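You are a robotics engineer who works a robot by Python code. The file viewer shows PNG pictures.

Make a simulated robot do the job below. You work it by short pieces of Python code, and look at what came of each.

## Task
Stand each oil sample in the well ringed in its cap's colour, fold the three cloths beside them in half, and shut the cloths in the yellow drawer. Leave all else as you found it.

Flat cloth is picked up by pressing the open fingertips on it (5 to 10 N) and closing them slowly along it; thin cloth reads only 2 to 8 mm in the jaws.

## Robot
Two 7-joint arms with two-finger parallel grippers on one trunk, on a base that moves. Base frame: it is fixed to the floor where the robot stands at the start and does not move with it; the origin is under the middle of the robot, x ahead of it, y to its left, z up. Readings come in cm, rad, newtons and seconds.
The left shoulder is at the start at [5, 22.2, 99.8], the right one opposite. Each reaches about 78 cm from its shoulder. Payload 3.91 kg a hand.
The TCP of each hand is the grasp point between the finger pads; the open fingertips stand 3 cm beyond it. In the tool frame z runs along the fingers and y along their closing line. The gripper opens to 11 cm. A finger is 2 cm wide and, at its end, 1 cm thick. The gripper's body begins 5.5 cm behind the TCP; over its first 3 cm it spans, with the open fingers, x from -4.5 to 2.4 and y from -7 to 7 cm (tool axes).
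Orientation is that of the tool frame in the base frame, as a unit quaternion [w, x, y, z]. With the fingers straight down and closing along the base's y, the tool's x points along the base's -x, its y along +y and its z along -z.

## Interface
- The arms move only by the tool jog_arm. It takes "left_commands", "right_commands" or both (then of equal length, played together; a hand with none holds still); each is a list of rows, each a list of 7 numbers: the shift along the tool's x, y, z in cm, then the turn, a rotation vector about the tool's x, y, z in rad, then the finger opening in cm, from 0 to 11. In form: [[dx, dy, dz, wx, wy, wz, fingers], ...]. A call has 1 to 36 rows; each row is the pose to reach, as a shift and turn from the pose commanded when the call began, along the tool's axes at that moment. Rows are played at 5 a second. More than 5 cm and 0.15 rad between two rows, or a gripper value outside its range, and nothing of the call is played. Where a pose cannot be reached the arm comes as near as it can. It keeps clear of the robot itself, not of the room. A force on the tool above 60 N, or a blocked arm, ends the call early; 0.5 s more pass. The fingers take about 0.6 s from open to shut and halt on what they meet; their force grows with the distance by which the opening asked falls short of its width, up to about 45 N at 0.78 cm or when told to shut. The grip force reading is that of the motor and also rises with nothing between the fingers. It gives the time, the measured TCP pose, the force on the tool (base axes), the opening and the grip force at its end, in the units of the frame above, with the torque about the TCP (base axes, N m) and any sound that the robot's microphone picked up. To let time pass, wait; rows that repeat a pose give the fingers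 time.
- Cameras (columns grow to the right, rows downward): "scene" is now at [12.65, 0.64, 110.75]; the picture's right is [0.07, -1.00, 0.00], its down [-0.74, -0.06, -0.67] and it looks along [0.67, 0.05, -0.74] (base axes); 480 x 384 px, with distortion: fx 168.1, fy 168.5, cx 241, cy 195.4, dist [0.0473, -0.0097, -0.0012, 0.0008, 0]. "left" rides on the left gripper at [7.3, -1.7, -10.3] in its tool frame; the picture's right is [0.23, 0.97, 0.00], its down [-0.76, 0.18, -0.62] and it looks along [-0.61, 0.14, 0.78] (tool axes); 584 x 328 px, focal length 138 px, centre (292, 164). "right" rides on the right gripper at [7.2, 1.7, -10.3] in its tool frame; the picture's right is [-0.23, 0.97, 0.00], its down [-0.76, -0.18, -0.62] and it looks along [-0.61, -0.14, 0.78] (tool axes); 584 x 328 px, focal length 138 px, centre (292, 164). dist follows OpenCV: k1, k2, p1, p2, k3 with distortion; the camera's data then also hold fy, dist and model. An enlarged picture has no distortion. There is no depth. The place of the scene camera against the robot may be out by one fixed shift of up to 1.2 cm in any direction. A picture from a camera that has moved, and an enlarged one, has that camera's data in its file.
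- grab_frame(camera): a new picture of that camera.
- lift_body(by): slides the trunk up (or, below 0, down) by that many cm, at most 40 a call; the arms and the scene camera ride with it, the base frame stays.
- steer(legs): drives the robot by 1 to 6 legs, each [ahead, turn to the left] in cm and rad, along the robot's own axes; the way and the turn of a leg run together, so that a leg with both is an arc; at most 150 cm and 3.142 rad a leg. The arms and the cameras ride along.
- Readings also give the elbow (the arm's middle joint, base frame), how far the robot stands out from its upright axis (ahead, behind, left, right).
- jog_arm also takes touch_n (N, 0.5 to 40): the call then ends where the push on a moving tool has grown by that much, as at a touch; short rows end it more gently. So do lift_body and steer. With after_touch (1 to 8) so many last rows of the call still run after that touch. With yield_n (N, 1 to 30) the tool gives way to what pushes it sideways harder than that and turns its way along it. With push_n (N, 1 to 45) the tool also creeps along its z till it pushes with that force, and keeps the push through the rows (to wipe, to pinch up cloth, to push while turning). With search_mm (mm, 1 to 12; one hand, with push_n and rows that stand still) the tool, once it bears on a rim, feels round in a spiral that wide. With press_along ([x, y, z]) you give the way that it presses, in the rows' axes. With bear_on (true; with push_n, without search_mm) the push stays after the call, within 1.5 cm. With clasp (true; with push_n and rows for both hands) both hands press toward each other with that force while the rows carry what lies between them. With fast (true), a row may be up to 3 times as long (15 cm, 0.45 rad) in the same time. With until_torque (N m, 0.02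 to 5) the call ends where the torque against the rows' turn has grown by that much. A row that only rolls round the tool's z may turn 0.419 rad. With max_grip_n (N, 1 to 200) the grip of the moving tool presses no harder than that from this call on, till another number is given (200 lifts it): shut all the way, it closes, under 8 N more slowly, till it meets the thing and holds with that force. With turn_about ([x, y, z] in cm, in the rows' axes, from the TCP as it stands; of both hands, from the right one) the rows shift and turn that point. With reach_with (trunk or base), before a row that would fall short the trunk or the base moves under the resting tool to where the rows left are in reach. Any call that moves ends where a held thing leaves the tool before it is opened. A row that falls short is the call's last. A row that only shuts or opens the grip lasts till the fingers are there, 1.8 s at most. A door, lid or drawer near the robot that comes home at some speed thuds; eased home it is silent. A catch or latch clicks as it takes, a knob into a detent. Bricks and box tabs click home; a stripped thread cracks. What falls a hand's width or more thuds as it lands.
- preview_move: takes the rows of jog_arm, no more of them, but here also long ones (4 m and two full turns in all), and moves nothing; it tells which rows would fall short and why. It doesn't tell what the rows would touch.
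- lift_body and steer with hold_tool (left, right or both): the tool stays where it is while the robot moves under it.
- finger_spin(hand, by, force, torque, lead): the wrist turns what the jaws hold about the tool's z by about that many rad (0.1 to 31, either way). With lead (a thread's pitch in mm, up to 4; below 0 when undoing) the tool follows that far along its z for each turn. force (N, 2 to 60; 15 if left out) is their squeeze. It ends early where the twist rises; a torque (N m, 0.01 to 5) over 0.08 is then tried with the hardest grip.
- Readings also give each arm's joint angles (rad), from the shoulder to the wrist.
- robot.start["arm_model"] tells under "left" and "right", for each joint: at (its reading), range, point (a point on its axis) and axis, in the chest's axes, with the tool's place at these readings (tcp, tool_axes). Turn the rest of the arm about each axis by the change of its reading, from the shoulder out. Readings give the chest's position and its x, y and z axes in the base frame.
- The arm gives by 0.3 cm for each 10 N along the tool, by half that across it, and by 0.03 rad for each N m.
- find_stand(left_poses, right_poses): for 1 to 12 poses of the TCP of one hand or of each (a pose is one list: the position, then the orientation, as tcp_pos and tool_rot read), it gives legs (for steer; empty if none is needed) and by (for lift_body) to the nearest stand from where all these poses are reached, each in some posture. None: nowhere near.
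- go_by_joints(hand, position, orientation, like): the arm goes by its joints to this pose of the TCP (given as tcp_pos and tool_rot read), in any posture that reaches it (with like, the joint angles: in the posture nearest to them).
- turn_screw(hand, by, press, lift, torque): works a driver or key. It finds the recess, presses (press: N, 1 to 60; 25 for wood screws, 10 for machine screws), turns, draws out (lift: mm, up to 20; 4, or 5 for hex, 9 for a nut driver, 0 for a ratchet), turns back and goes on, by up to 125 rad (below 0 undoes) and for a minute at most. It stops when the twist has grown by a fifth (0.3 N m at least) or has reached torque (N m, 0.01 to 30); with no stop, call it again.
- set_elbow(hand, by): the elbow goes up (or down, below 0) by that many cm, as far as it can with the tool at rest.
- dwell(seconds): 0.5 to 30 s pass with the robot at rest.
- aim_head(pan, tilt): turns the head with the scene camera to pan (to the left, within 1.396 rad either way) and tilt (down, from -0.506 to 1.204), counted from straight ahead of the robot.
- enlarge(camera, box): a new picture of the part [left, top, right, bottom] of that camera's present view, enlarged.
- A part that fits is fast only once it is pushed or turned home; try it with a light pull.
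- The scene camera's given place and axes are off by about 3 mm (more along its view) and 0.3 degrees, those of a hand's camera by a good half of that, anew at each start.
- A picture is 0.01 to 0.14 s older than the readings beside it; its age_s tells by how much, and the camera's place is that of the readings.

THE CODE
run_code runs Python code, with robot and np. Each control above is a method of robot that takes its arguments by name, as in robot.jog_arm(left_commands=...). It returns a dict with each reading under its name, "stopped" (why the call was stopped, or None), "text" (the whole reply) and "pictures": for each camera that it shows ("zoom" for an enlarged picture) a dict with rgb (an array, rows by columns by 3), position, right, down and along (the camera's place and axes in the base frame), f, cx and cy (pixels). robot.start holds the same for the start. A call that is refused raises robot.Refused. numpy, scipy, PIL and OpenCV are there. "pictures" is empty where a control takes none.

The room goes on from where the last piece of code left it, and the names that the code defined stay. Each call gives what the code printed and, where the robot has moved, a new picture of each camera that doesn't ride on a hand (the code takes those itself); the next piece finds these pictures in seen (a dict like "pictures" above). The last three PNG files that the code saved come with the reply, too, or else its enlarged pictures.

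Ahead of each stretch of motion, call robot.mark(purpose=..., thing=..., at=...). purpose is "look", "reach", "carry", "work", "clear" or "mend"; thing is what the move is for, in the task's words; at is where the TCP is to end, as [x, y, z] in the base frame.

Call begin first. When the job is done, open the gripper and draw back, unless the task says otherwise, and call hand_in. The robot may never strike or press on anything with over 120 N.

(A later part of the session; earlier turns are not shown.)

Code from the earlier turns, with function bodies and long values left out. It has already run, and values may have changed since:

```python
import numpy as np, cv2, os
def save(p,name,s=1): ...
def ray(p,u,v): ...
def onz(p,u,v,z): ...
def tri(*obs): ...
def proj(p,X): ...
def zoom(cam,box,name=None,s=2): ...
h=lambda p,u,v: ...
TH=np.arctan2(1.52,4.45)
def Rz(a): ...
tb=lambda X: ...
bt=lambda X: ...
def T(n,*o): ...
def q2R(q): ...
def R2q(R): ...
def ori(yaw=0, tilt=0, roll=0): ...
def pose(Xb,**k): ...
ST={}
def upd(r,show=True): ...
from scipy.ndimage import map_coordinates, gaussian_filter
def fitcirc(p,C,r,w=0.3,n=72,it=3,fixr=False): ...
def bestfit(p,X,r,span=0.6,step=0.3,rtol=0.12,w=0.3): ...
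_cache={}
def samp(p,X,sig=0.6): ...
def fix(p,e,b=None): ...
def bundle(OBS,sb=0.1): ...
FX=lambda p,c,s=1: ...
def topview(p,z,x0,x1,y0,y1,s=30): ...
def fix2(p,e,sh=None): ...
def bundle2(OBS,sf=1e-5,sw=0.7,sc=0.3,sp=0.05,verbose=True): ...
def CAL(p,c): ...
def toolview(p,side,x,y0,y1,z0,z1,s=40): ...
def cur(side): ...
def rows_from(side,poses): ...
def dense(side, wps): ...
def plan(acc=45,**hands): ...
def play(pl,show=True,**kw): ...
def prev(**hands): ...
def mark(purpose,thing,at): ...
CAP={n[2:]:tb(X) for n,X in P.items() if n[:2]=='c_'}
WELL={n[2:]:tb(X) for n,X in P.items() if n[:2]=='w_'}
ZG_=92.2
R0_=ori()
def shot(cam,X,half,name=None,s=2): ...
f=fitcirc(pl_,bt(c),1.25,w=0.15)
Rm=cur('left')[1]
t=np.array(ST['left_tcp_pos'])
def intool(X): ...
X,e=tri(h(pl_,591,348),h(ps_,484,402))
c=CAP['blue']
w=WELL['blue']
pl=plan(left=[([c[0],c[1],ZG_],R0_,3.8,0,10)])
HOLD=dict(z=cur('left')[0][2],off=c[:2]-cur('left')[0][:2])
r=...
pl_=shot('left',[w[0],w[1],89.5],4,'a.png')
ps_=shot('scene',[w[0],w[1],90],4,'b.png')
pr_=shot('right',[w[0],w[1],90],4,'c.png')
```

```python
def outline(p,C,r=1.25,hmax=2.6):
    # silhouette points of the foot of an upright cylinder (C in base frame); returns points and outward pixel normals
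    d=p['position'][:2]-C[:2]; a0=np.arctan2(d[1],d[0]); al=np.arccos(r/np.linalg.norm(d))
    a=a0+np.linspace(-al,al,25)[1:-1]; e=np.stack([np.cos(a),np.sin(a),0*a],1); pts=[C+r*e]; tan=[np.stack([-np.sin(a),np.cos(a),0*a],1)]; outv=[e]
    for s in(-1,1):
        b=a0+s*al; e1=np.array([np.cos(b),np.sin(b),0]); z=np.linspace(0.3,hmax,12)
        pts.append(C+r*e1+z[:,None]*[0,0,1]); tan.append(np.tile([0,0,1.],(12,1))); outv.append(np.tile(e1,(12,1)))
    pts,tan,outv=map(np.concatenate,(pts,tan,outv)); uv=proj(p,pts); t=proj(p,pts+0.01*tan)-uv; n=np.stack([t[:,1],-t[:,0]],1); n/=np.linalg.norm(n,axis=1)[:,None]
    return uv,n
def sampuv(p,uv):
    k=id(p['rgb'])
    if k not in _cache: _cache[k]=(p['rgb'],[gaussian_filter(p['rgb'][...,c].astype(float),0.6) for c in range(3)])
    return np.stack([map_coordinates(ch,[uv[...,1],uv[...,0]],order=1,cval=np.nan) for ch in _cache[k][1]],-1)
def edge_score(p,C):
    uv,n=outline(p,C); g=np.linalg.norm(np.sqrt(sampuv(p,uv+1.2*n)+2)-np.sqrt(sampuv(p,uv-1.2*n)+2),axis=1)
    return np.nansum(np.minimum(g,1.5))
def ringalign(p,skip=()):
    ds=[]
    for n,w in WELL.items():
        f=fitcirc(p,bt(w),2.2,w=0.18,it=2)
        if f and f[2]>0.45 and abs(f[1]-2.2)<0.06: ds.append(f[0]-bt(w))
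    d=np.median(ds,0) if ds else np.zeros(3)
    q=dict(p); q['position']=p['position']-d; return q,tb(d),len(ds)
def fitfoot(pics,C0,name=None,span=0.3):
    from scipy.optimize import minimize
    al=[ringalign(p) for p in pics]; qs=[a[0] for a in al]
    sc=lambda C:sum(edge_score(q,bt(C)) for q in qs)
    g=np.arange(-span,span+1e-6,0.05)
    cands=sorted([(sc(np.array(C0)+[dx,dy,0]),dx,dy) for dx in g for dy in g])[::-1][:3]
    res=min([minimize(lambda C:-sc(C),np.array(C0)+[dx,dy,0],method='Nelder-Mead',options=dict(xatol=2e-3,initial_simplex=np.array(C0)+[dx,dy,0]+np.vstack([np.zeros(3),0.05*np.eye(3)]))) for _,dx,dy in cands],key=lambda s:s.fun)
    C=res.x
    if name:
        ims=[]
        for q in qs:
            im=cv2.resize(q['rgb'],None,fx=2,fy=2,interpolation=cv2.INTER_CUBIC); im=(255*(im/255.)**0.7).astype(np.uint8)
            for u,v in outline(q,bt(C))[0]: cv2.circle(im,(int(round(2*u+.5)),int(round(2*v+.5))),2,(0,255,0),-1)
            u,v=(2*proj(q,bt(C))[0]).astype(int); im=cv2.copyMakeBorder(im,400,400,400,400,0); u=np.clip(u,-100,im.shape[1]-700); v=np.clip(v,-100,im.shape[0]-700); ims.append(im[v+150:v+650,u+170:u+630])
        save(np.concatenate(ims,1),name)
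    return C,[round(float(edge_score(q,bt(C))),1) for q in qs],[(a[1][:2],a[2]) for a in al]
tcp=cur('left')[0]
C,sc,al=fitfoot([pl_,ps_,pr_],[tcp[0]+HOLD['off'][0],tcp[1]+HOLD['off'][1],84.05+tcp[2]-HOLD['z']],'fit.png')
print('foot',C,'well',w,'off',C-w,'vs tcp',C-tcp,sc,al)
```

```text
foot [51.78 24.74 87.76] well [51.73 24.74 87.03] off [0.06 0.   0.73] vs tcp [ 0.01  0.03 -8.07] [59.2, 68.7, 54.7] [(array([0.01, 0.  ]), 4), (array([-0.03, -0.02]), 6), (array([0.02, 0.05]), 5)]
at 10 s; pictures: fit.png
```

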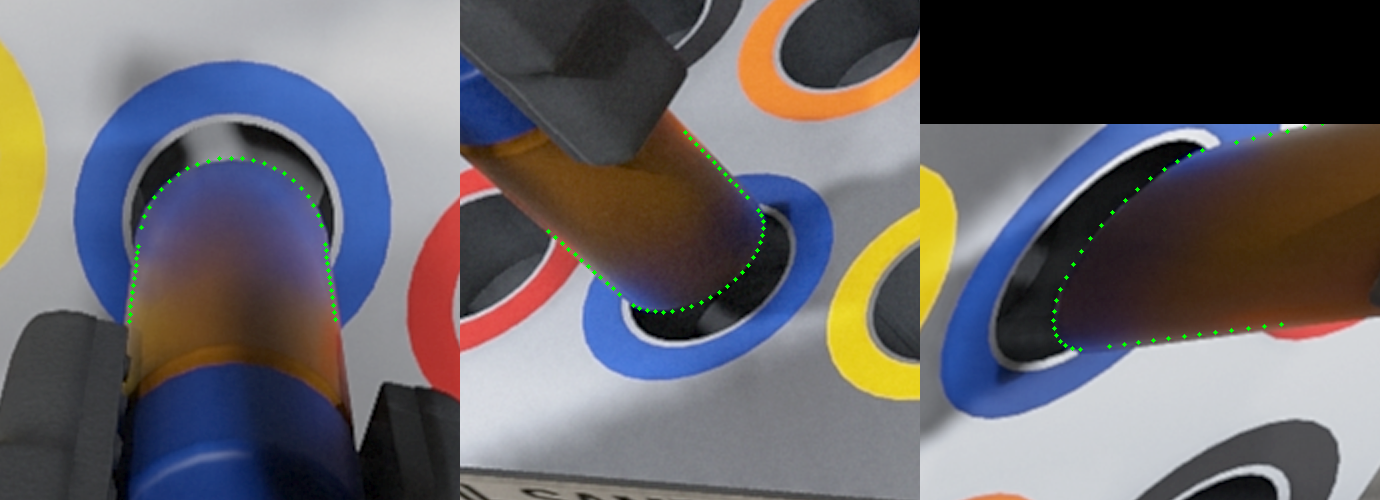

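```python
off=C-w; tgt=np.array([tcp[0]-off[0],tcp[1]-off[1],0])
ps=[(tgt+[0,0,z],R0_,1.5) for z in (95.3,94.6,93.9,93.3,92.9,92.6,92.3,92.1)]
r=play({'left':ps},touch_n=5)
print(r['text'])
pl_=shot('left',[w[0],w[1],89.5],4,'a.png'); ps_=shot('scene',[w[0],w[1],90],4,'b.png')
```

```text
t 12.1 rows 8 stopped: stopped in row 7 (left hand): the force on the tool changed by as much as was asked; the commanded pose now lies on the row's line, as far along as the tool got {"left joints allow a turn about the tool's z of": [0.698, -5.061], 'stopped in row 7 (left hand)': "the force on the tool changed by as much as was asked; the commanded pose now lies on the row's line, as far along as the tool got"}
  left [51.72 24.72 92.99] err [-0.    0.01  0.89] 0.008 F [-2.5, 0.1, 1.1] gap 2.5 grip 11.9 elbow [ 33.9  47.6 113.7]
t: 12.1
left_tcp_pos: [40.95, 40.11, 92.99]
left_tool_rot: [0.001, -0.166, 0.986, -0.003]
left_wrist_force: [-2.5, 0.1, 1.1]
left_moment: [-0.19, -0.37, 0.05]
left_finger_gap: 2.5
left_gripper_force: 11.9
left_joint angles: [1.991, 1.408, -2.004, 2.403, -1.536, 1.503, -2.162]
left_elbow: [16.7, 56.0, 113.7]
right_tcp_pos: [56.85, 5.06, 109.81]
right_tool_rot: [0.001, -0.164, 0.986, -0.001]
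right_wrist_force: [-0.7, -1.6, -0.7]
right_moment: [0.14, -0.21, 0.03]
right_finger_gap: 11.0
right_gripper_force: 0.0
right_joint angles: [1.983, 0.609, -1.412, 2.011, -1.091, 1.77, -1.662]
right_elbow: [61.7, -22.6, 122.3]
left joints allow a turn about the tool's z of: [0.698, -5.061]
trunk travel left (down, up): [-35.9, 12.3]
robot x, y, heading: [22.71, 3.72, 0.333]
stands out: [37.0, 29.0, 58.0, 44.0]
chest position: [22.71, 3.76, 111.74]
chest axes: [[0.9453, 0.3263, 0.0001], [-0.3263, 0.9453, 0.0001], [-0.0001, -0.0001, 1.0]]
head pan, tilt: [0.073, 0.84]
stopped in row 7 (left hand): the force on the tool changed by as much as was asked; the commanded pose now lies on the row's line, as far along as the tool got
at 12 s; pictures: scene, a.png, b.png
```

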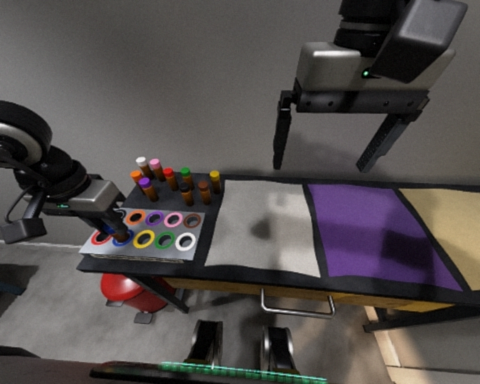

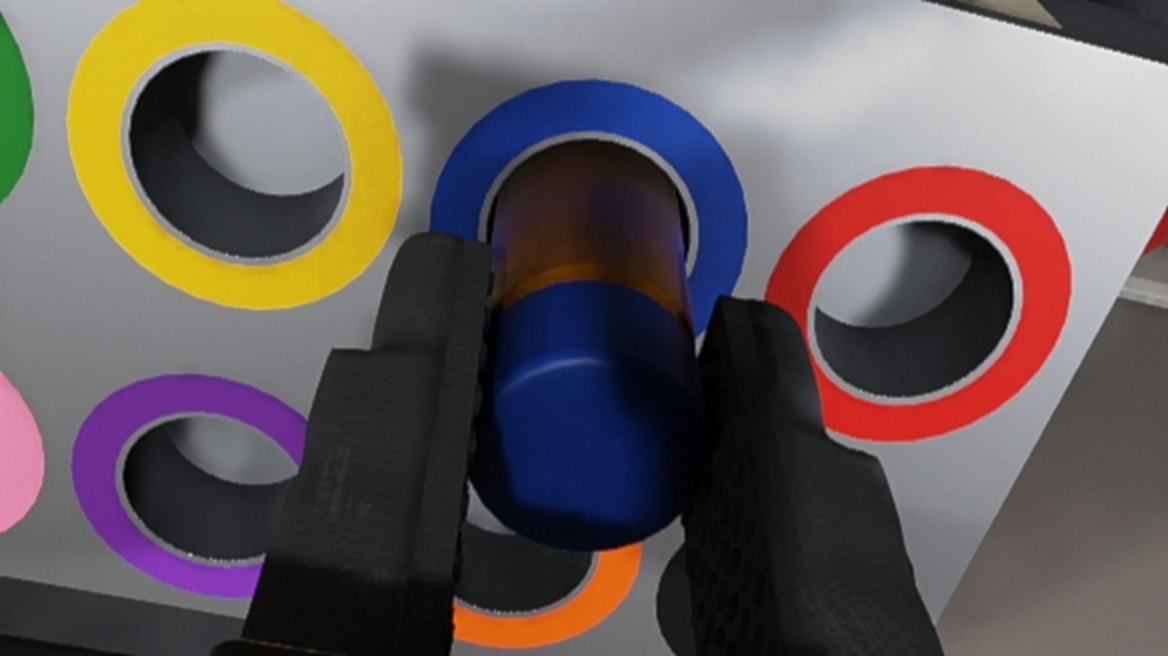

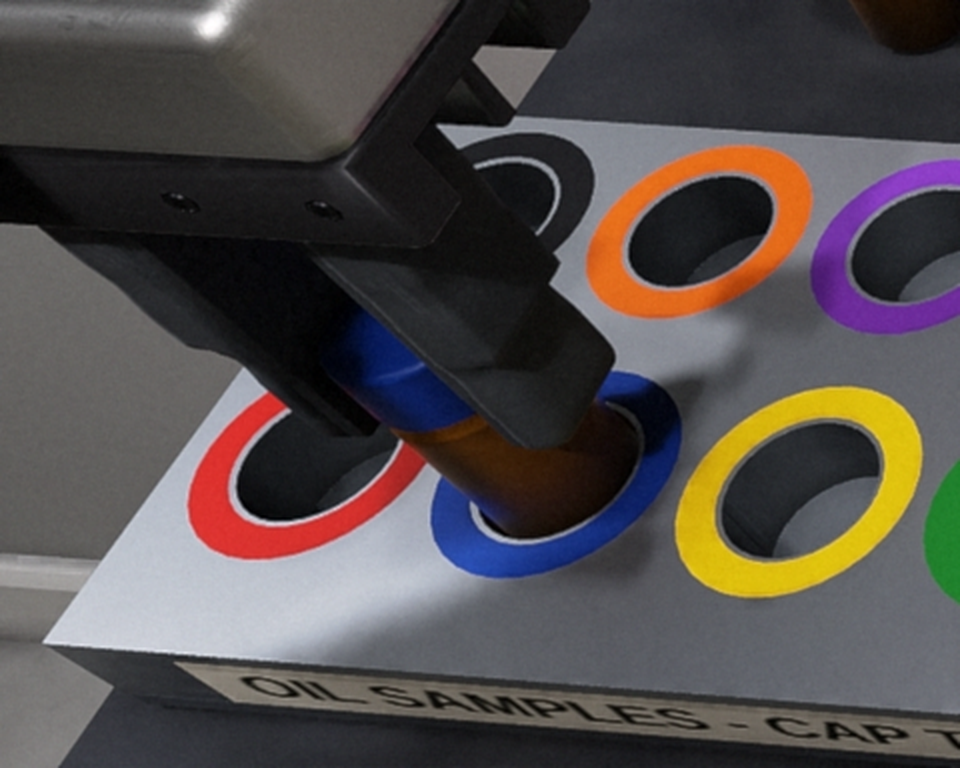

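```python
WHERE={n:np.array([c[0],c[1],91.57]) for n,c in CAP.items()}
WHERE['blue']=np.array([*WELL['blue'][:2],92.25])
def clearance(poses,held=None,skip=()):
    # least gap between fingers (and the held sample) and the standing samples and the rack
    worst=9
    fx,fy,fz=np.meshgrid([-1.1,0,1.1],[0,0.6,1.3],np.arange(-2,3.01,0.5)); F=np.stack([fx.ravel(),fy.ravel(),fz.ravel()],1)
    for p,Rm,g in poses:
        Rb=Rz(-TH)@Rm; g=max(g,2.5)
        pts=np.concatenate([(F+[0,g/2,0])@Rb.T,((F+[0,g/2,0])*[1,-1,1])@Rb.T])+p
        if held is not None:
            a=np.linspace(0,6.283,16); ring=np.stack([1.25*np.cos(a),1.25*np.sin(a),0*a],1)
            foot=p+held; S=np.concatenate([foot+ring+[0,0,z] for z in (0,1,2,3,4,5,6)]); pts=np.concatenate([pts,S])
            d=np.maximum.reduce([48.5-S[:,0],S[:,0]-60,7.2-S[:,1],S[:,1]-32.6,S[:,2]-87.05]); worst=min(worst,d.min()+0.3)
        for n,X in WHERE.items():
            if n in skip: continue
            d=np.maximum(np.linalg.norm(pts[:,:2]-X[:2],axis=1)-1.25,pts[:,2]-X[2]); worst=min(worst,d.min())
    return worst
def densep(side,wps,step=12):
    u,pos,rot,gap,v=dense(side,wps); return [(pos[i],rot[i].as_matrix(),gap[i]) for i in range(0,len(u),step)]
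def release(n,g=3.4):
    p,Rm=cur('left'); mark('clear',n+' oil sample',p)
    r=play({'left':[(p,Rm,g)]},show=False); WHERE[n]=np.array([*WELL[n][:2],92.25])
def fetch(n,g=3.6,tilt=0,yaw=0,dy=0):
    global HOLD
    Rm=ori(tilt=tilt,yaw=yaw); c=CAP[n]; p=cur('left')[0]; x=c[0]-1.0*np.tan(tilt)*np.cos(yaw)-0.6*np.tan(tilt)*np.cos(yaw); y=c[1]+dy
    wps=[([p[0],p[1],98.6],None,None,2.6,14),([x,y,98.2],Rm,g,2.6,22),([x,y,ZG_],None,None,0,9)]
    print('reach clearance',round(clearance(densep('left',wps),skip=(n,LAST)),2))
    mark('reach',n+' oil sample',[x,y,ZG_])
    pl=plan(left=wps); pl['left'].append((pl['left'][-1][0],Rm,1.5))
    r=play(pl,max_grip_n=15)
    assert not r['stopped'] and 2.3<r['left_finger_gap']<2.7
    p=cur('left')[0]; HOLD=dict(n=n,R=Rm,foot=np.array([c[0]-p[0],0.03,84.12-p[2]]))
def carry():
    n=HOLD['n']; w=WELL[n]; p=cur('left')[0]; f=HOLD['foot']; e=np.array([w[0]-f[0],w[1]-f[1],87.65-f[2]])
    for z,b in((98,2),(99.5,2),(102.5,3),(102.5,1.5),(103.5,1.5)):
        wps=[([p[0],p[1],z],HOLD['R'],None,b,16),([e[0],e[1],z],None,None,b,20),(e,None,None,0,10)]
        dp=densep('left',wps); mid=[q for q in dp if np.linalg.norm(q[0][:2]-p[:2])>0.15 and np.linalg.norm(q[0][:2]-e[:2])>0.15]
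        cl=clearance(mid,held=f,skip=(n,))
        if cl>0.85: break
    print('carry at',z,'clearance',round(cl,2)); assert cl>0.5
    mark('carry',n+' oil sample',[e[0],e[1],84.75-f[2]])
    r=play(plan(left=wps)); assert not r['stopped']
    pics=[shot('left',[w[0],w[1],89.5],4),shot('scene',[w[0],w[1],90],4),shot('right',[w[0],w[1],90],4)]
    tcp=cur('left')[0]; C,sc,al=fitfoot(pics,tcp+f,'fit.png')
    print('foot off',C-w,'vs expected',C-tcp-f,sc,[(a[0],a[1]) for a in al]); HOLD['C']=C
def insert():
    global LAST
    n=HOLD['n']; w=WELL[n]; tcp=cur('left')[0]; off=HOLD['C']-w; z0=84.68-HOLD['foot'][2]
    tgt=np.array([tcp[0]-off[0],tcp[1]-off[1],0])
    ps=[(tgt+[0,0,z0+dz],HOLD['R'],1.5) for dz in (2.6,2.1,1.6,1.1,0.6,0.25,0.0)]
    r=play({'left':ps},touch_n=6); LAST=n
    return cur('left')[0][2]-z0
LAST='blue'
release('blue'); fetch('black'); carry()
```

```text
reach clearance 0.57
t 16.2 rows 12 stopped: None {"left joints allow a turn about the tool's z of": [0.873, -5.236]}
  left [64.85 13.62 92.13] err [-0.11 -0.07 -0.07] 0.006 F [0.6, 0.1, 0.6] gap 2.52 grip 12.1 elbow [ 49.99  37.45 117.4 ]
carry at 98 clearance 2.26
t 18.5 rows 9 stopped: None {"left joints allow a turn about the tool's z of": [0.524, -5.411]}
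  left [57.23 29.51 95.66] err [0.   0.02 0.  ] 0.003 F [0.2, -0.7, -0.4] gap 2.51 grip 13.0 elbow [ 34.57  47.37 114.2 ]
foot off [-0.03 -0.06  0.7 ] vs expected [-0.03 -0.08  0.08] [58.5, 66.5, 65.3] [(array([-0.01, -0.  ]), 2), (array([-0.04, -0.01]), 2), (array([0.02, 0.04]), 7)]
at 18 s; pictures: scene, fit.png
```

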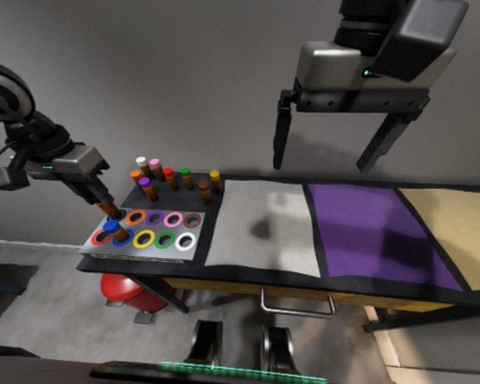

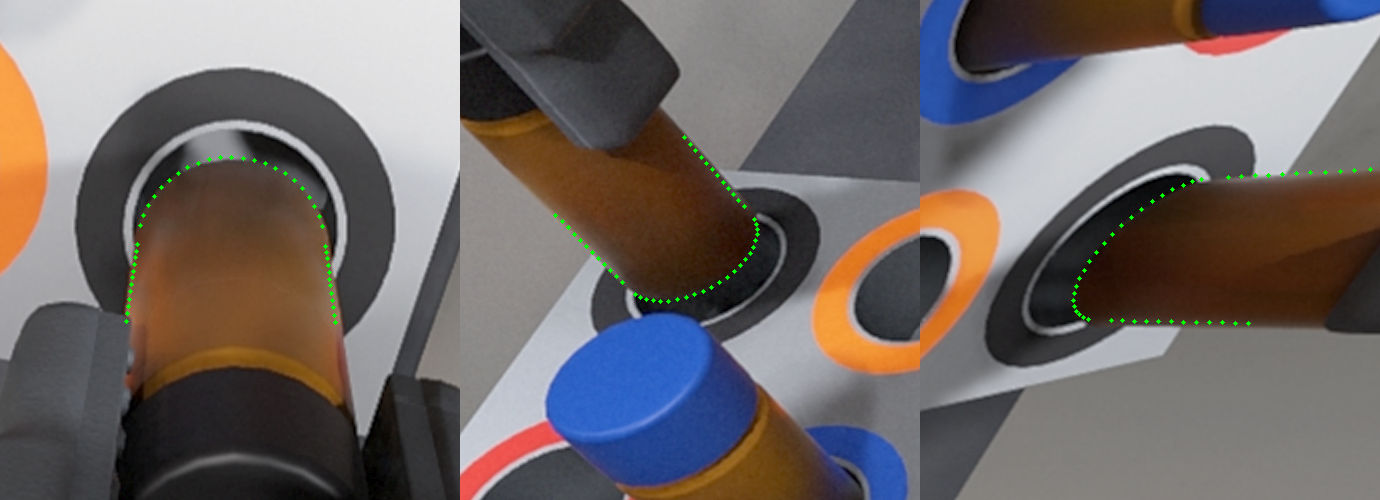

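```python
d=insert(); assert d<0.6, d
release('black'); fetch('purple',g=3.5); carry()
```

```text
t 20.8 rows 7 stopped: stopped in row 7 (left hand): the force on the tool changed by as much as was asked; the commanded pose now lies on the row's line, as far along as the tool got {"left joints allow a turn about the tool's z of": [0.524, -5.411], 'stopped in row 7 (left hand)': "the force on the tool changed by as much as was asked; the commanded pose now lies on the row's line, as far along as the tool got"}
  left [57.34 29.53 92.92] err [ 0.08 -0.04  0.23] 0.0 F [-0.7, 0.5, 0.2] gap 2.51 grip 12.9 elbow [ 34.69  47.43 113.7 ]
reach clearance 0.42
t 24.5 rows 10 stopped: None {"left joints allow a turn about the tool's z of": [0.524, -5.411]}
  left [65.78 24.65 92.19] err [-0.09  0.   -0.01] 0.0 F [-0.2, -0.1, 0.2] gap 2.52 grip 12.0 elbow [ 43.99  43.09 115.6 ]
carry at 98 clearance 2.18
t 26.4 rows 7 stopped: None {"left joints allow a turn about the tool's z of": [0.873, -5.061]}
  left [57.19 19.89 95.68] err [-0.02  0.01 -0.04] 0.0 F [-0.1, 1.1, 0.8] gap 2.52 grip 12.2 elbow [ 41.85  44.25 116.8 ]
foot off [-0.14 -0.09  0.68] vs expected [-0.11 -0.09  0.12] [61.5, 66.0, 65.7] [(array([-0.01,  0.01]), 3), (array([-0.04, -0.02]), 8), (array([0.02, 0.04]), 4)]
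at 26 s; pictures: scene, fit.png
```

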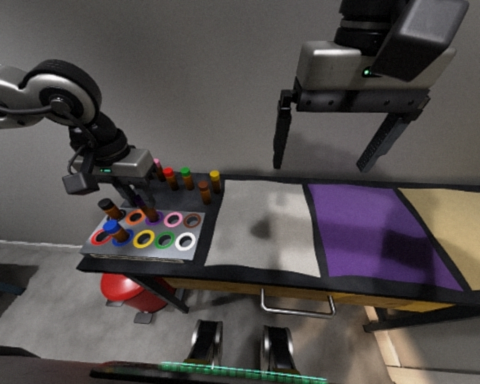

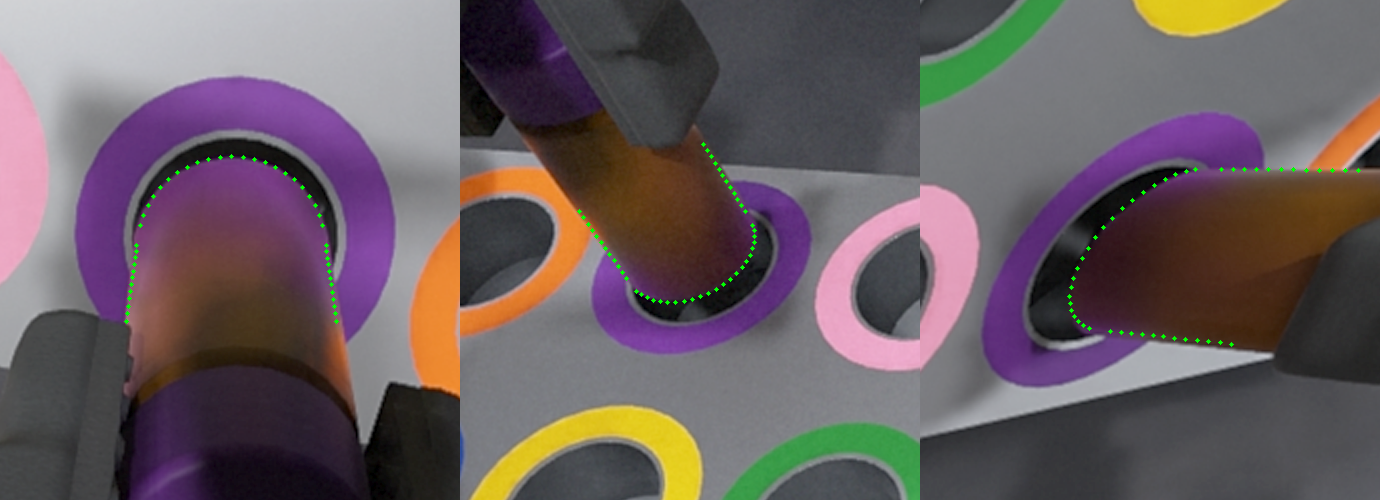

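```python
d=insert(); assert d<0.6, d
release('purple'); fetch('orange',g=3.6); HOLD['foot']+=[-0.05,-0.06,0.06]; carry()
```

```text
t 28.3 rows 7 stopped: None {"left joints allow a turn about the tool's z of": [0.873, -5.061]}
  left [57.38 19.99 92.97] err [0.05 0.01 0.22] 0.002 F [-1.2, 1.0, 5.1] gap 2.52 grip 11.9 elbow [ 42.13  44.15 116.2 ]
reach clearance 3.36
t 32.7 rows 11 stopped: None {"left joints allow a turn about the tool's z of": [0.349, -5.585]}
  left [68.55 28.26 91.98] err [ 0.    0.02 -0.22] 0.003 F [0.7, 1.0, 1.4] gap 2.51 grip 12.6 elbow [ 44.18  43.03 115.2 ]
carry at 98 clearance 1.72
t 34.7 rows 8 stopped: None {"left joints allow a turn about the tool's z of": [0.698, -5.236]}
  left [57.33 24.74 95.44] err [-0.04 -0.01 -0.01] 0.0 F [0.6, 1.3, 0.7] gap 2.51 grip 12.8 elbow [ 38.07  46.17 115.3 ]
foot off [-0.05 -0.    0.61] vs expected [-0.01  0.    0.02] [64.9, 68.7, 42.7] [(array([-0.  ,  0.03]), 3), (array([-0.04, -0.02]), 6), (array([0.02, 0.06]), 4)]
at 35 s; pictures: scene, fit.png
```

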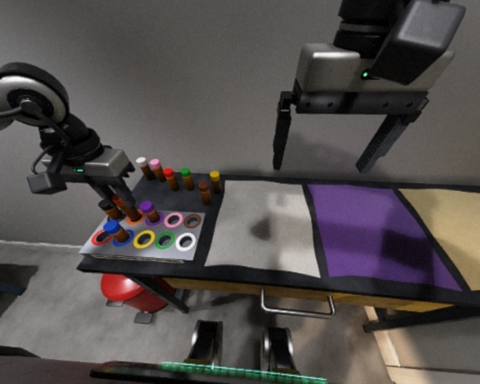

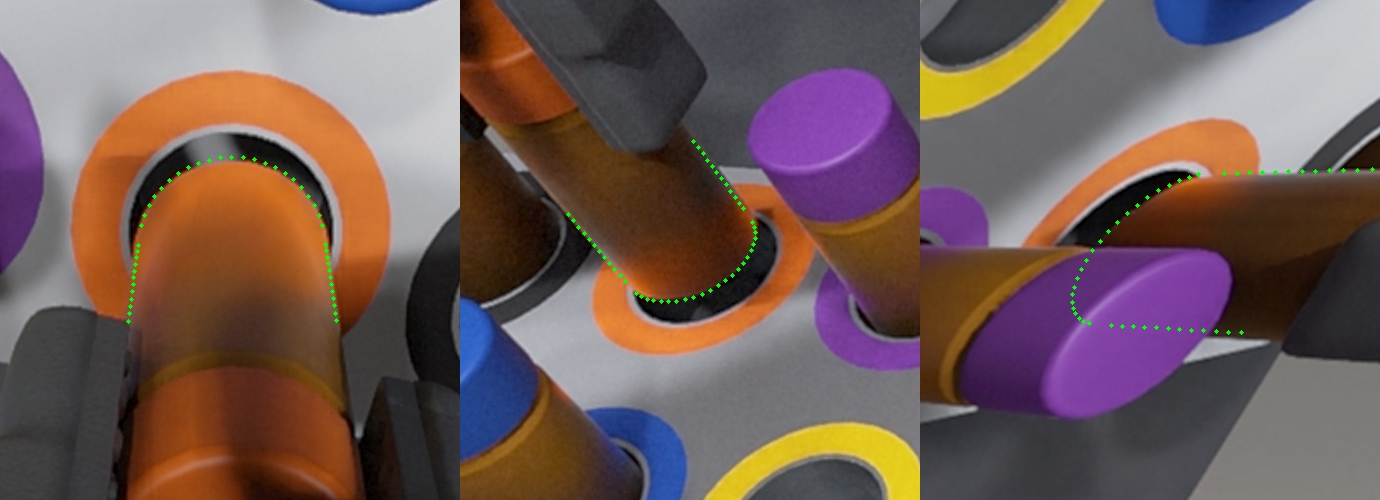

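```python
d=insert(); assert d<0.6, d
release('orange',3.3); fetch('red',g=3.5); HOLD['foot']+=[-0.05,-0.06,0.06]; carry()
```

```text
t 36.8 rows 7 stopped: stopped in row 7 (left hand): the force on the tool changed by as much as was asked; the commanded pose now lies on the row's line, as far along as the tool got {"left joints allow a turn about the tool's z of": [0.698, -5.236], 'stopped in row 7 (left hand)': "the force on the tool changed by as much as was asked; the commanded pose now lies on the row's line, as far along as the tool got"}
  left [57.42 24.75 92.76] err [0.03 0.01 0.28] 0.0 F [-1.1, 0.2, 1.4] gap 2.51 grip 12.8 elbow [ 38.29  46.2  114.6 ]
reach clearance 0.57
t 40.7 rows 11 stopped: None {"left joints allow a turn about the tool's z of": [0.524, -5.411]}
  left [70.6  19.98 92.19] err [-0.   -0.05 -0.01] 0.008 F [-0.3, -0.6, 1.2] gap 2.51 grip 12.9 elbow [ 49.18  38.79 115.6 ]
carry at 102.5 clearance 1.95
t 43.8 rows 13 stopped: None {"left joints allow a turn about the tool's z of": [0.524, -5.236]}
  left [51.71 29.48 95.7 ] err [-0.07 -0.09  0.04] 0.0 F [0.3, 0.4, 0.3] gap 2.51 grip 12.7 elbow [ 29.89  48.23 112.2 ]
foot off [-0.01  0.    0.64] vs expected [ 0.06  0.09 -0.03] [58.2, 62.3, 8.2] [(array([ 0.01, -0.  ]), 3), (array([-0.05, -0.03]), 3), (array([0.02, 0.07]), 3)]
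at 44 s; pictures: scene, fit.png
```

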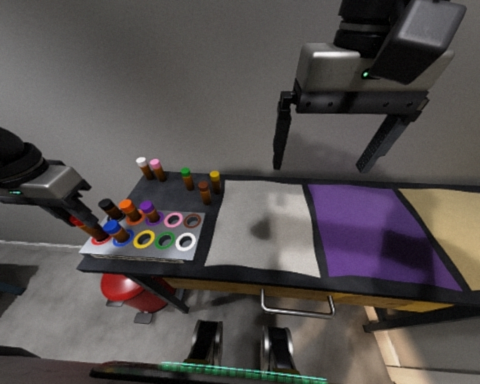

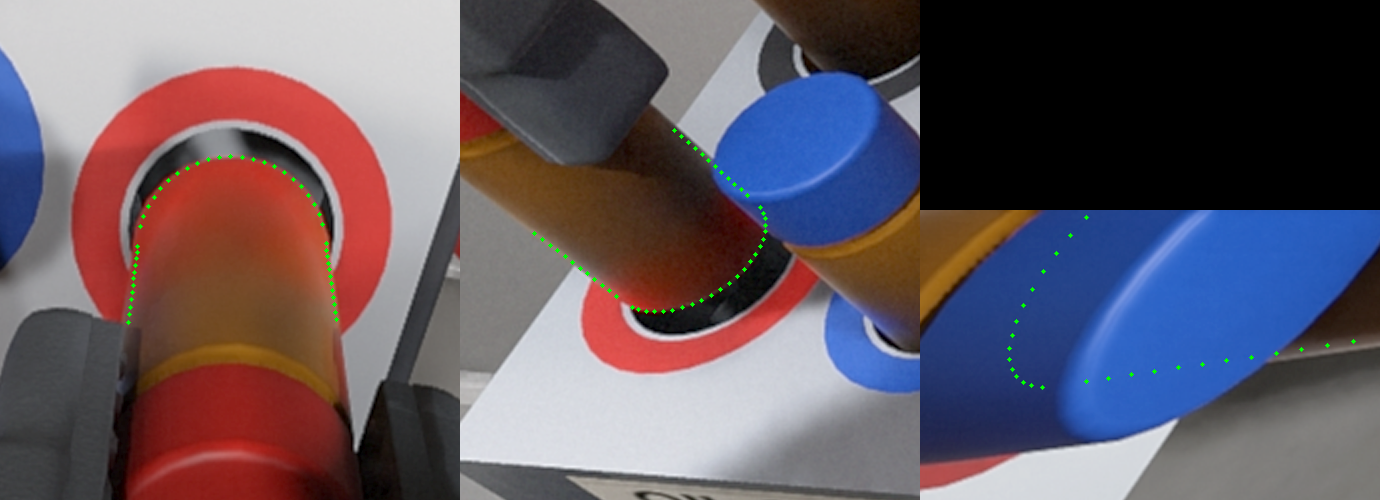

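```python
d=insert(); assert d<0.6, d
release('red',3.3); fetch('green',g=3.6); HOLD['foot']+=[-0.03,-0.03,0.06]; carry()
```

```text
t 45.9 rows 7 stopped: stopped in row 7 (left hand): the force on the tool changed by as much as was asked; the commanded pose now lies on the row's line, as far along as the tool got {"left joints allow a turn about the tool's z of": [0.524, -5.236], 'stopped in row 7 (left hand)': "the force on the tool changed by as much as was asked; the commanded pose now lies on the row's line, as far along as the tool got"}
  left [51.76 29.47 92.98] err [ 0.03 -0.    0.29] 0.002 F [-0.3, 0.3, 0.4] gap 2.51 grip 12.8 elbow [ 29.8   48.26 111.9 ]
reach clearance 0.54
t 50.5 rows 13 stopped: None {"left joints allow a turn about the tool's z of": [0.698, -5.236]}
  left [71.19 15.27 92.18] err [ 0.04  0.03 -0.02] 0.005 F [-0.5, 0.2, 1.1] gap 2.52 grip 12.8 elbow [ 51.5   35.99 115.  ]
carry at 98 clearance 2.27
t 52.7 rows 9 stopped: None {"left joints allow a turn about the tool's z of": [1.222, -4.712]}
  left [51.7  15.11 95.73] err [-0.06 -0.01  0.08] 0.008 F [0.3, 1.0, 1.1] gap 2.51 grip 12.4 elbow [ 43.96  43.   116.3 ]
foot off [-0.04 -0.12  0.68] vs expected [ 0.02 -0.11  0.  ] [54.9, 64.2, 63.7] [(array([0.01, 0.01]), 4), (array([-0.03, -0.02]), 6), (array([0.02, 0.03]), 7)]
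at 53 s; pictures: scene, fit.png
```

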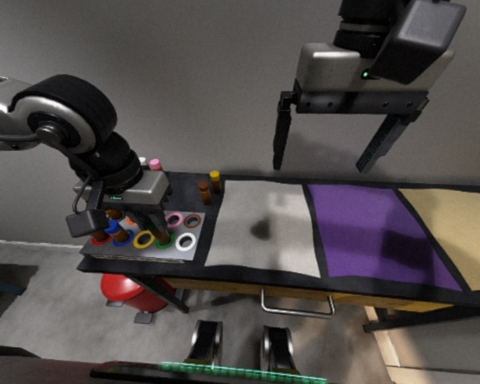

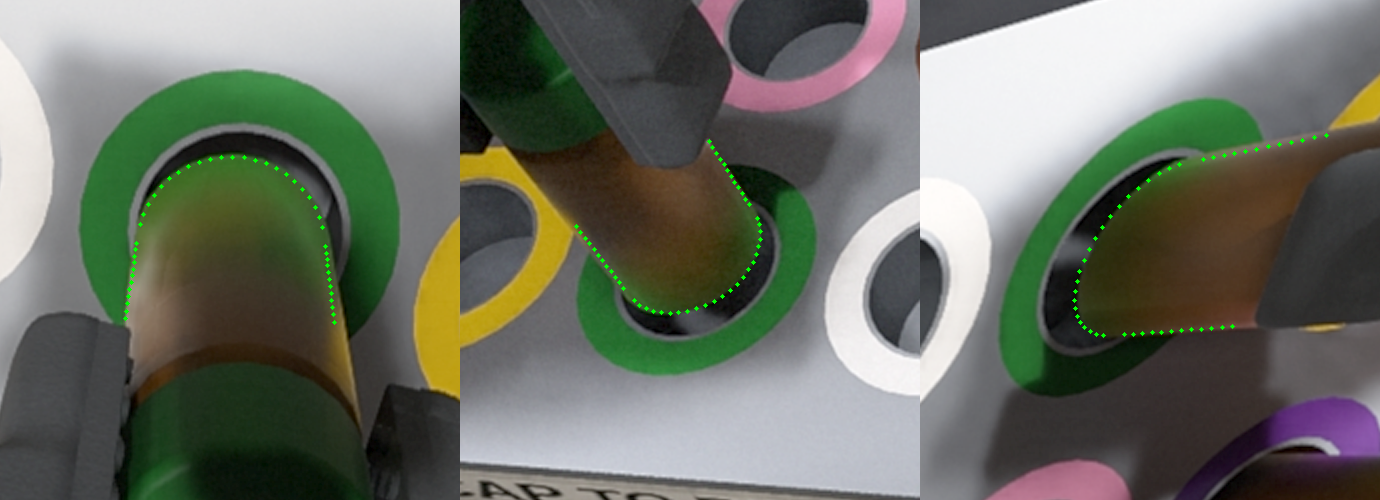

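```python
d=insert(); assert d<0.6, d
release('green',3.3); fetch('white',g=3.2,tilt=0.17,dy=0.04); HOLD['foot']+=[-0.03,-0.03,0.06]; carry()
```

```text
t 54.9 rows 7 stopped: stopped in row 7 (left hand): the force on the tool changed by as much as was asked; the commanded pose now lies on the row's line, as far along as the tool got {"left joints allow a turn about the tool's z of": [1.222, -4.712], 'stopped in row 7 (left hand)': "the force on the tool changed by as much as was asked; the commanded pose now lies on the row's line, as far along as the tool got"}
  left [51.79 15.22 92.96] err [ 0.05 -0.01  0.28] 0.003 F [0.2, 0.4, 1.5] gap 2.51 grip 13.0 elbow [ 44.43  42.84 115.5 ]
reach clearance 0.34
t 59.4 rows 14 stopped: None {"left joints allow a turn about the tool's z of": [0.349, -5.585]}
  left [74.57 29.91 92.29] err [-0.    0.05  0.09] 0.006 F [-0.3, 1.7, 0.5] gap 2.52 grip 13.2 elbow [ 45.41  42.29 114.  ]
carry at 102.5 clearance 1.69
t 62.8 rows 15 stopped: None {"left joints allow a turn about the tool's z of": [1.396, -4.363]}
  left [51.38 10.35 95.79] err [-0.05  0.03  0.03] 0.005 F [-0.3, 0.7, -0.1] gap 2.51 grip 12.1 elbow [ 48.36  38.86 118.6 ]
foot off [-0.08 -0.09  0.58] vs expected [-0.03 -0.11 -0.04] [57.4, 64.6, 61.7] [(array([0.  , 0.01]), 2), (array([-0.04, -0.02]), 4), (array([0.02, 0.04]), 3)]
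at 63 s; pictures: scene, fit.png
```

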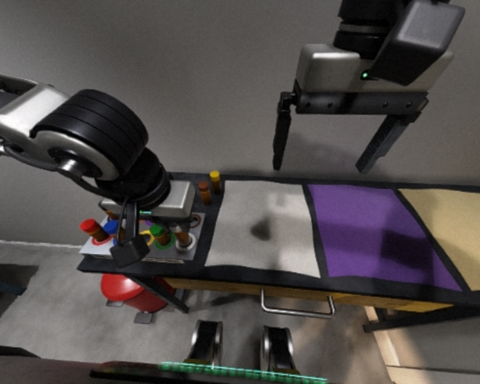

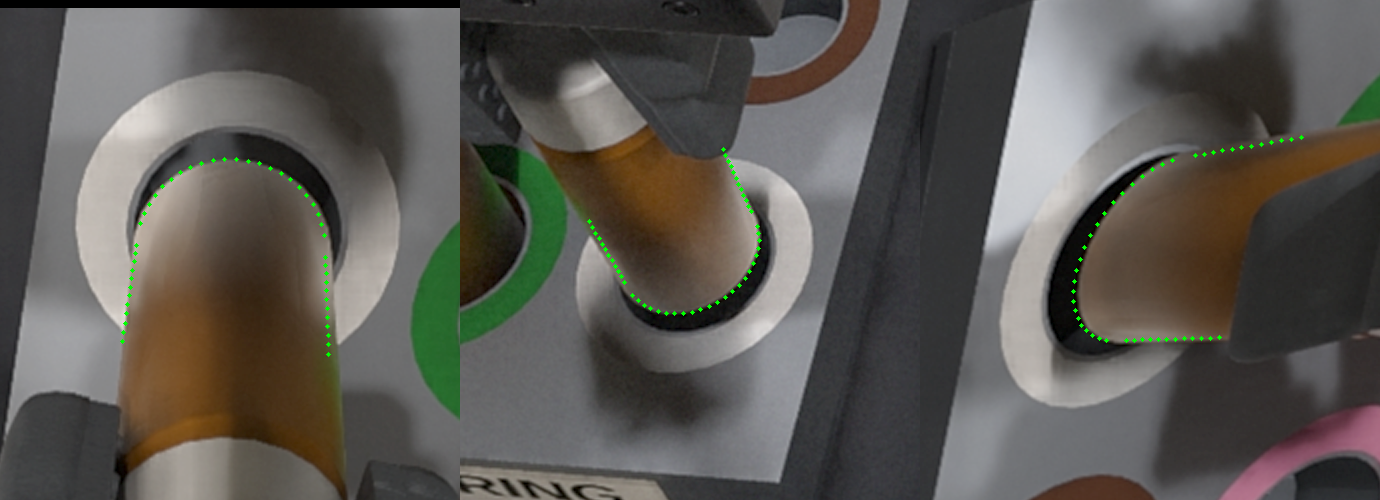

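```python
d=insert(); assert d<0.6, d
release('white',3.3); fetch('pink',g=3.6,tilt=0.17); HOLD['foot']+=[-0.04,-0.09,0.04]; carry()
```

```text
t 65.0 rows 7 stopped: stopped in row 7 (left hand): the force on the tool changed by as much as was asked; the commanded pose now lies on the row's line, as far along as the tool got {"left joints allow a turn about the tool's z of": [1.571, -4.538], 'stopped in row 7 (left hand)': "the force on the tool changed by as much as was asked; the commanded pose now lies on the row's line, as far along as the tool got"}
  left [51.49 10.42 93.06] err [ 0.03 -0.01  0.27] 0.006 F [-0.9, 1.2, 0.9] gap 2.51 grip 12.8 elbow [ 48.8   38.92 116.9 ]
reach clearance 0.5
t 69.8 rows 14 stopped: None {"left joints allow a turn about the tool's z of": [0.524, -5.411]}
  left [74.06 25.42 92.18] err [ 0.01  0.01 -0.02] 0.007 F [-0.4, -0.4, -0.3] gap 2.5 grip 13.5 elbow [ 46.92  41.14 114.4 ]
carry at 98 clearance 1.63
t 72.2 rows 9 stopped: None {"left joints allow a turn about the tool's z of": [1.222, -4.712]}
  left [56.97 15.16 95.55] err [-0.1  -0.01 -0.12] 0.008 F [0.8, 0.7, -1.1] gap 2.5 grip 13.0 elbow [ 44.81  42.39 116.5 ]
foot off [-0.07  0.11  0.58] vs expected [0.03 0.11 0.11] [57.6, 65.0, 59.8] [(array([-0.02,  0.02]), 3), (array([-0.03, -0.02]), 5), (array([0.03, 0.03]), 3)]
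at 72 s; pictures: scene, fit.png
```

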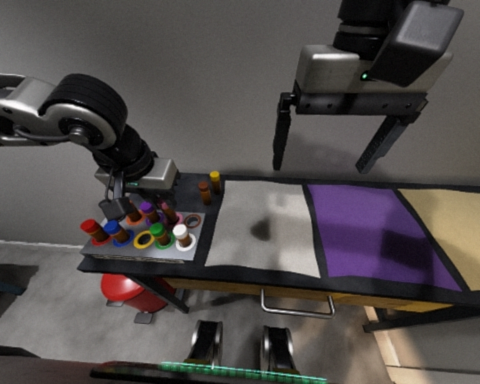

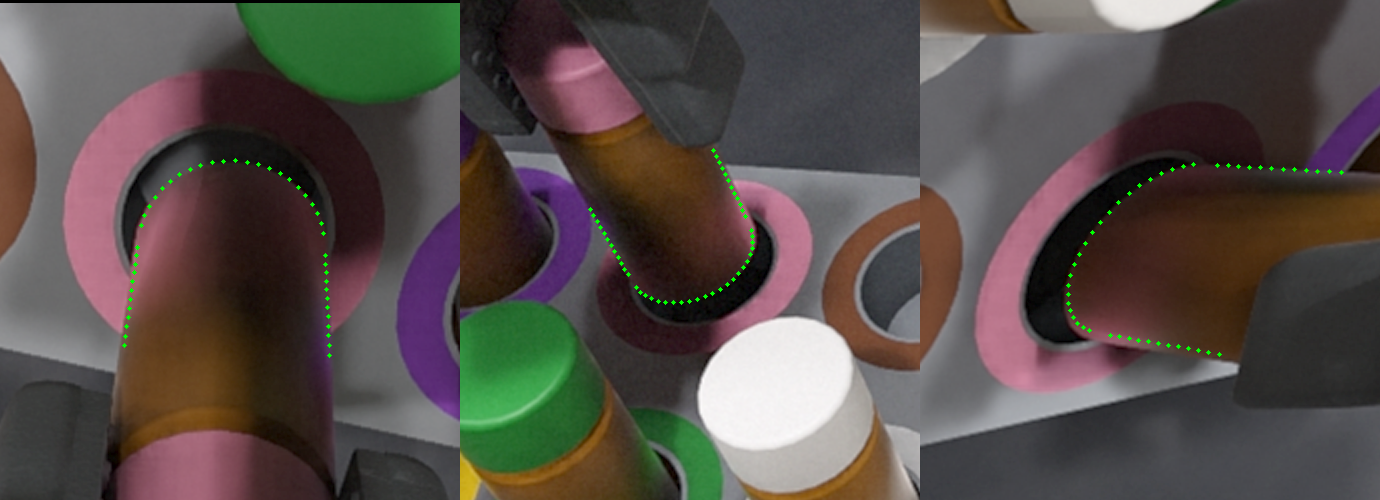

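```python
d=insert(); assert d<0.6, d
release('pink',3.3); fetch('yellow',g=3.6); HOLD['foot']+=[-0.03,-0.04,0.06]; carry()
```

```text
t 74.3 rows 7 stopped: stopped in row 7 (left hand): the force on the tool changed by as much as was asked; the commanded pose now lies on the row's line, as far along as the tool got {"left joints allow a turn about the tool's z of": [1.222, -4.712], 'stopped in row 7 (left hand)': "the force on the tool changed by as much as was asked; the commanded pose now lies on the row's line, as far along as the tool got"}
  left [57.12 15.08 92.98] err [0.08 0.02 0.28] 0.005 F [0.3, 1.3, 0.7] gap 2.5 grip 13.5 elbow [ 45.12  42.39 115.3 ]
reach clearance 0.64
t 78.5 rows 11 stopped: None {"left joints allow a turn about the tool's z of": [0.873, -5.236]}
  left [70.27  6.5  92.17] err [ 0.01 -0.05 -0.03] 0.005 F [-1.3, 1.1, 0.6] gap 2.51 grip 12.8 elbow [ 54.75  30.65 114.7 ]
carry at 102.5 clearance 1.81
t 81.8 rows 14 stopped: None {"left joints allow a turn about the tool's z of": [1.047, -4.887]}
  left [51.69 19.9  95.75] err [-0.07 -0.04  0.11] 0.007 F [-0.2, 0.3, 0.4] gap 2.51 grip 12.6 elbow [ 39.11  45.82 114.9 ]
foot off [-0.14  0.03  0.73] vs expected [-0.08  0.07  0.01] [66.3, 67.8, 50.7] [(array([-0.,  0.]), 3), (array([-0.03, -0.03]), 4), (array([0.02, 0.05]), 6)]
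at 82 s; pictures: scene, fit.png
```

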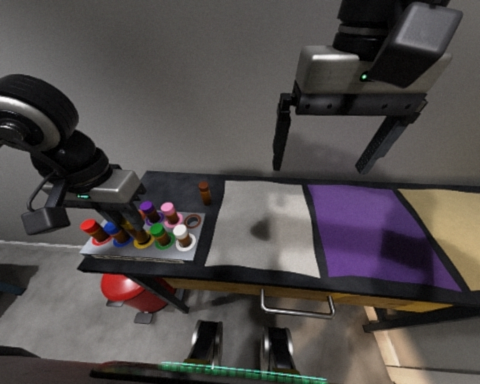

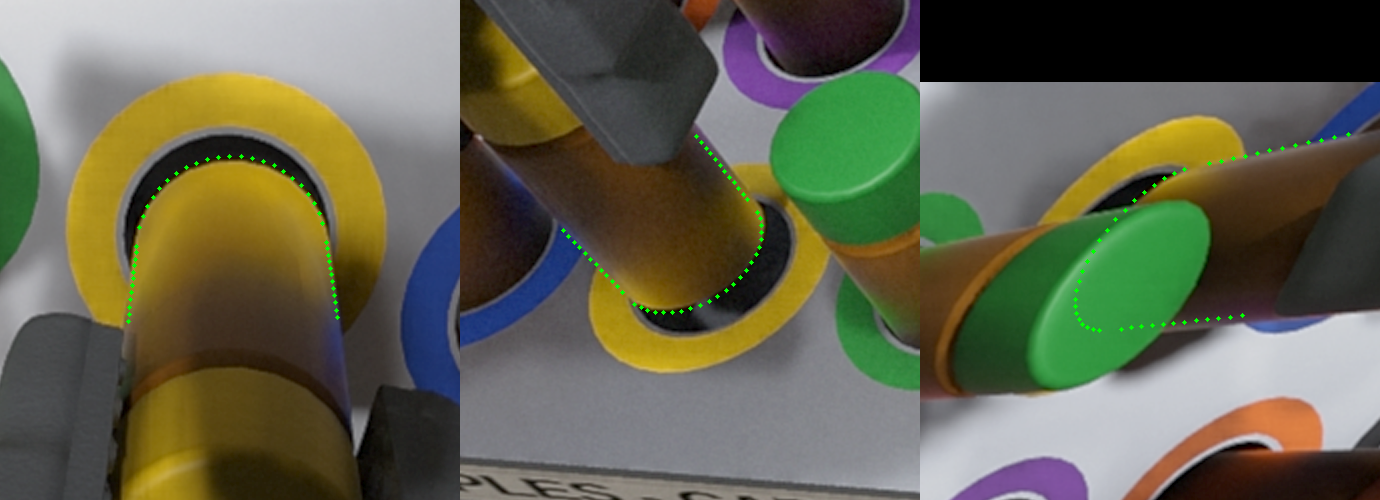

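```python
d=insert(); assert d<0.6, d
release('yellow',3.3); fetch('brown',g=3.6); HOLD['foot']+=[-0.05,-0.04,0.06]; carry()
```

```text
t 83.9 rows 7 stopped: stopped in row 7 (left hand): the force on the tool changed by as much as was asked; the commanded pose now lies on the row's line, as far along as the tool got {"left joints allow a turn about the tool's z of": [1.047, -4.887], 'stopped in row 7 (left hand)': "the force on the tool changed by as much as was asked; the commanded pose now lies on the row's line, as far along as the tool got"}
  left [51.85 19.89 92.96] err [0.02 0.02 0.29] 0.006 F [-0.2, 1.2, 1.1] gap 2.51 grip 12.3 elbow [ 39.33  45.85 113.9 ]
reach clearance 0.57
t 88.2 rows 12 stopped: None {"left joints allow a turn about the tool's z of": [0.873, -5.236]}
  left [65.88  8.82 92.22] err [0.05 0.04 0.02] 0.006 F [-0.4, 0.9, 1.7] gap 2.52 grip 12.6 elbow [ 52.75  34.4  114.5 ]
carry at 98 clearance 1.78
t 90.0 rows 7 stopped: None {"left joints allow a turn about the tool's z of": [1.222, -5.061]}
  left [57.32 10.34 95.68] err [-0.06  0.02 -0.01] 0.007 F [0.3, 0.8, 1.5] gap 2.52 grip 12.6 elbow [ 49.68  38.09 116.7 ]
foot off [-0.13 -0.06  0.63] vs expected [-0.07 -0.08  0.06] [59.2, 64.4, 52.1] [(array([0.02, 0.02]), 2), (array([-0.03, -0.02]), 3), (array([0.02, 0.02]), 2)]
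at 90 s; pictures: scene, fit.png
```

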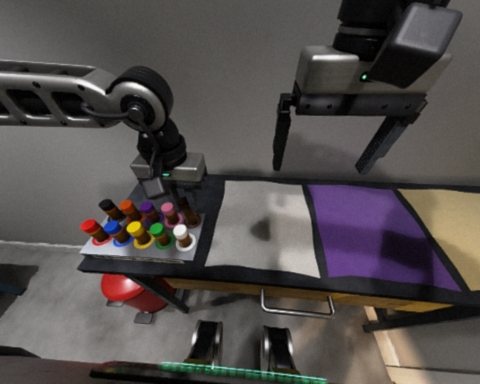

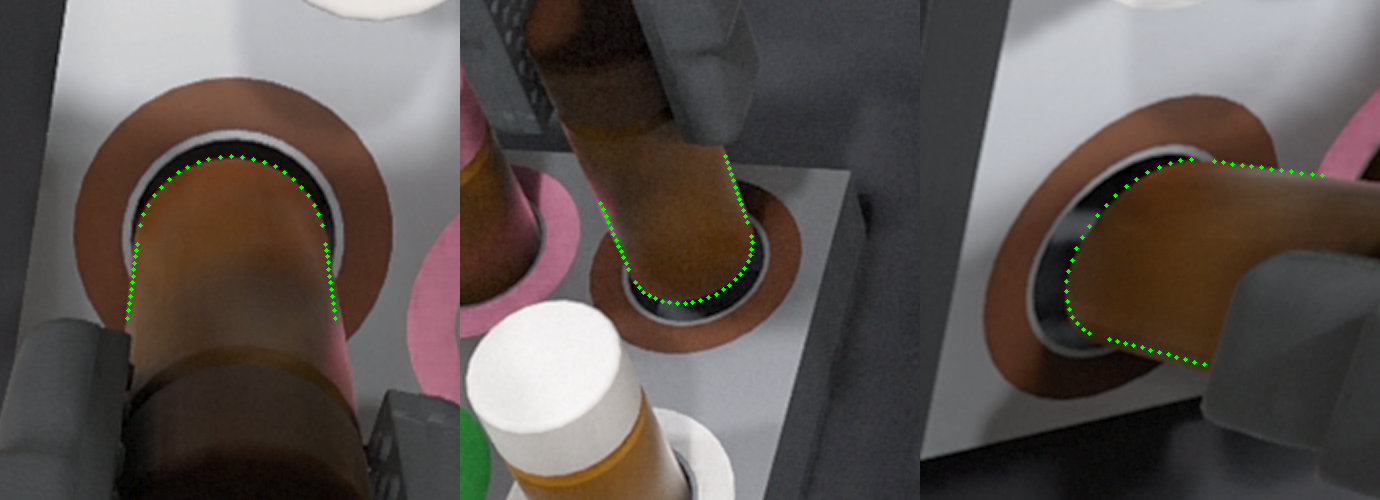

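```python
d=insert(); assert d<0.6, d
release('brown',3.3)
C1=CAL(zoom('scene',[190,150,480,310],'a.png'),'s')
C2=CAL(zoom('right',[40,10,400,205]),'r')
def grid(im,x0,x1,y0,y1,s,step=5):
    im=im.copy()
    for y in range(int(np.ceil(y0/step))*step,int(y1)+1,step):
        u=int((y1-y)*s); cv2.line(im,(u,0),(u,im.shape[0]),(0,200,0),1); cv2.putText(im,str(y),(u+2,12),0,0.45,(255,255,0),1)
    for x in range(int(np.ceil(x0/step))*step,int(x1)+1,step):
        v=int((x1-x)*s); cv2.line(im,(0,v),(im.shape[1],v),(0,200,0),1); cv2.putText(im,str(x),(2,v-2),0,0.45,(255,255,0),1)
    return im
def tv(p,z,x0,x1,y0,y1,s,step=5): return grid(topview(p,z,x0,x1,y0,y1,s),x0,x1,y0,y1,s,step)
save(np.concatenate([tv(C2,84.15,42,82,-80,12,15),tv(C1,84.15,42,82,-80,12,15)],0),'top.png')
```

```text
t 91.6 rows 7 stopped: None {"left joints allow a turn about the tool's z of": [1.222, -4.712]}
  left [57.48 10.32 92.99] err [ 0.03 -0.07  0.27] 0.007 F [-1.3, 0.1, 5.8] gap 2.52 grip 12.4 elbow [ 49.96  37.99 115.3 ]
at 93 s; pictures: scene, a.png, top.png
```

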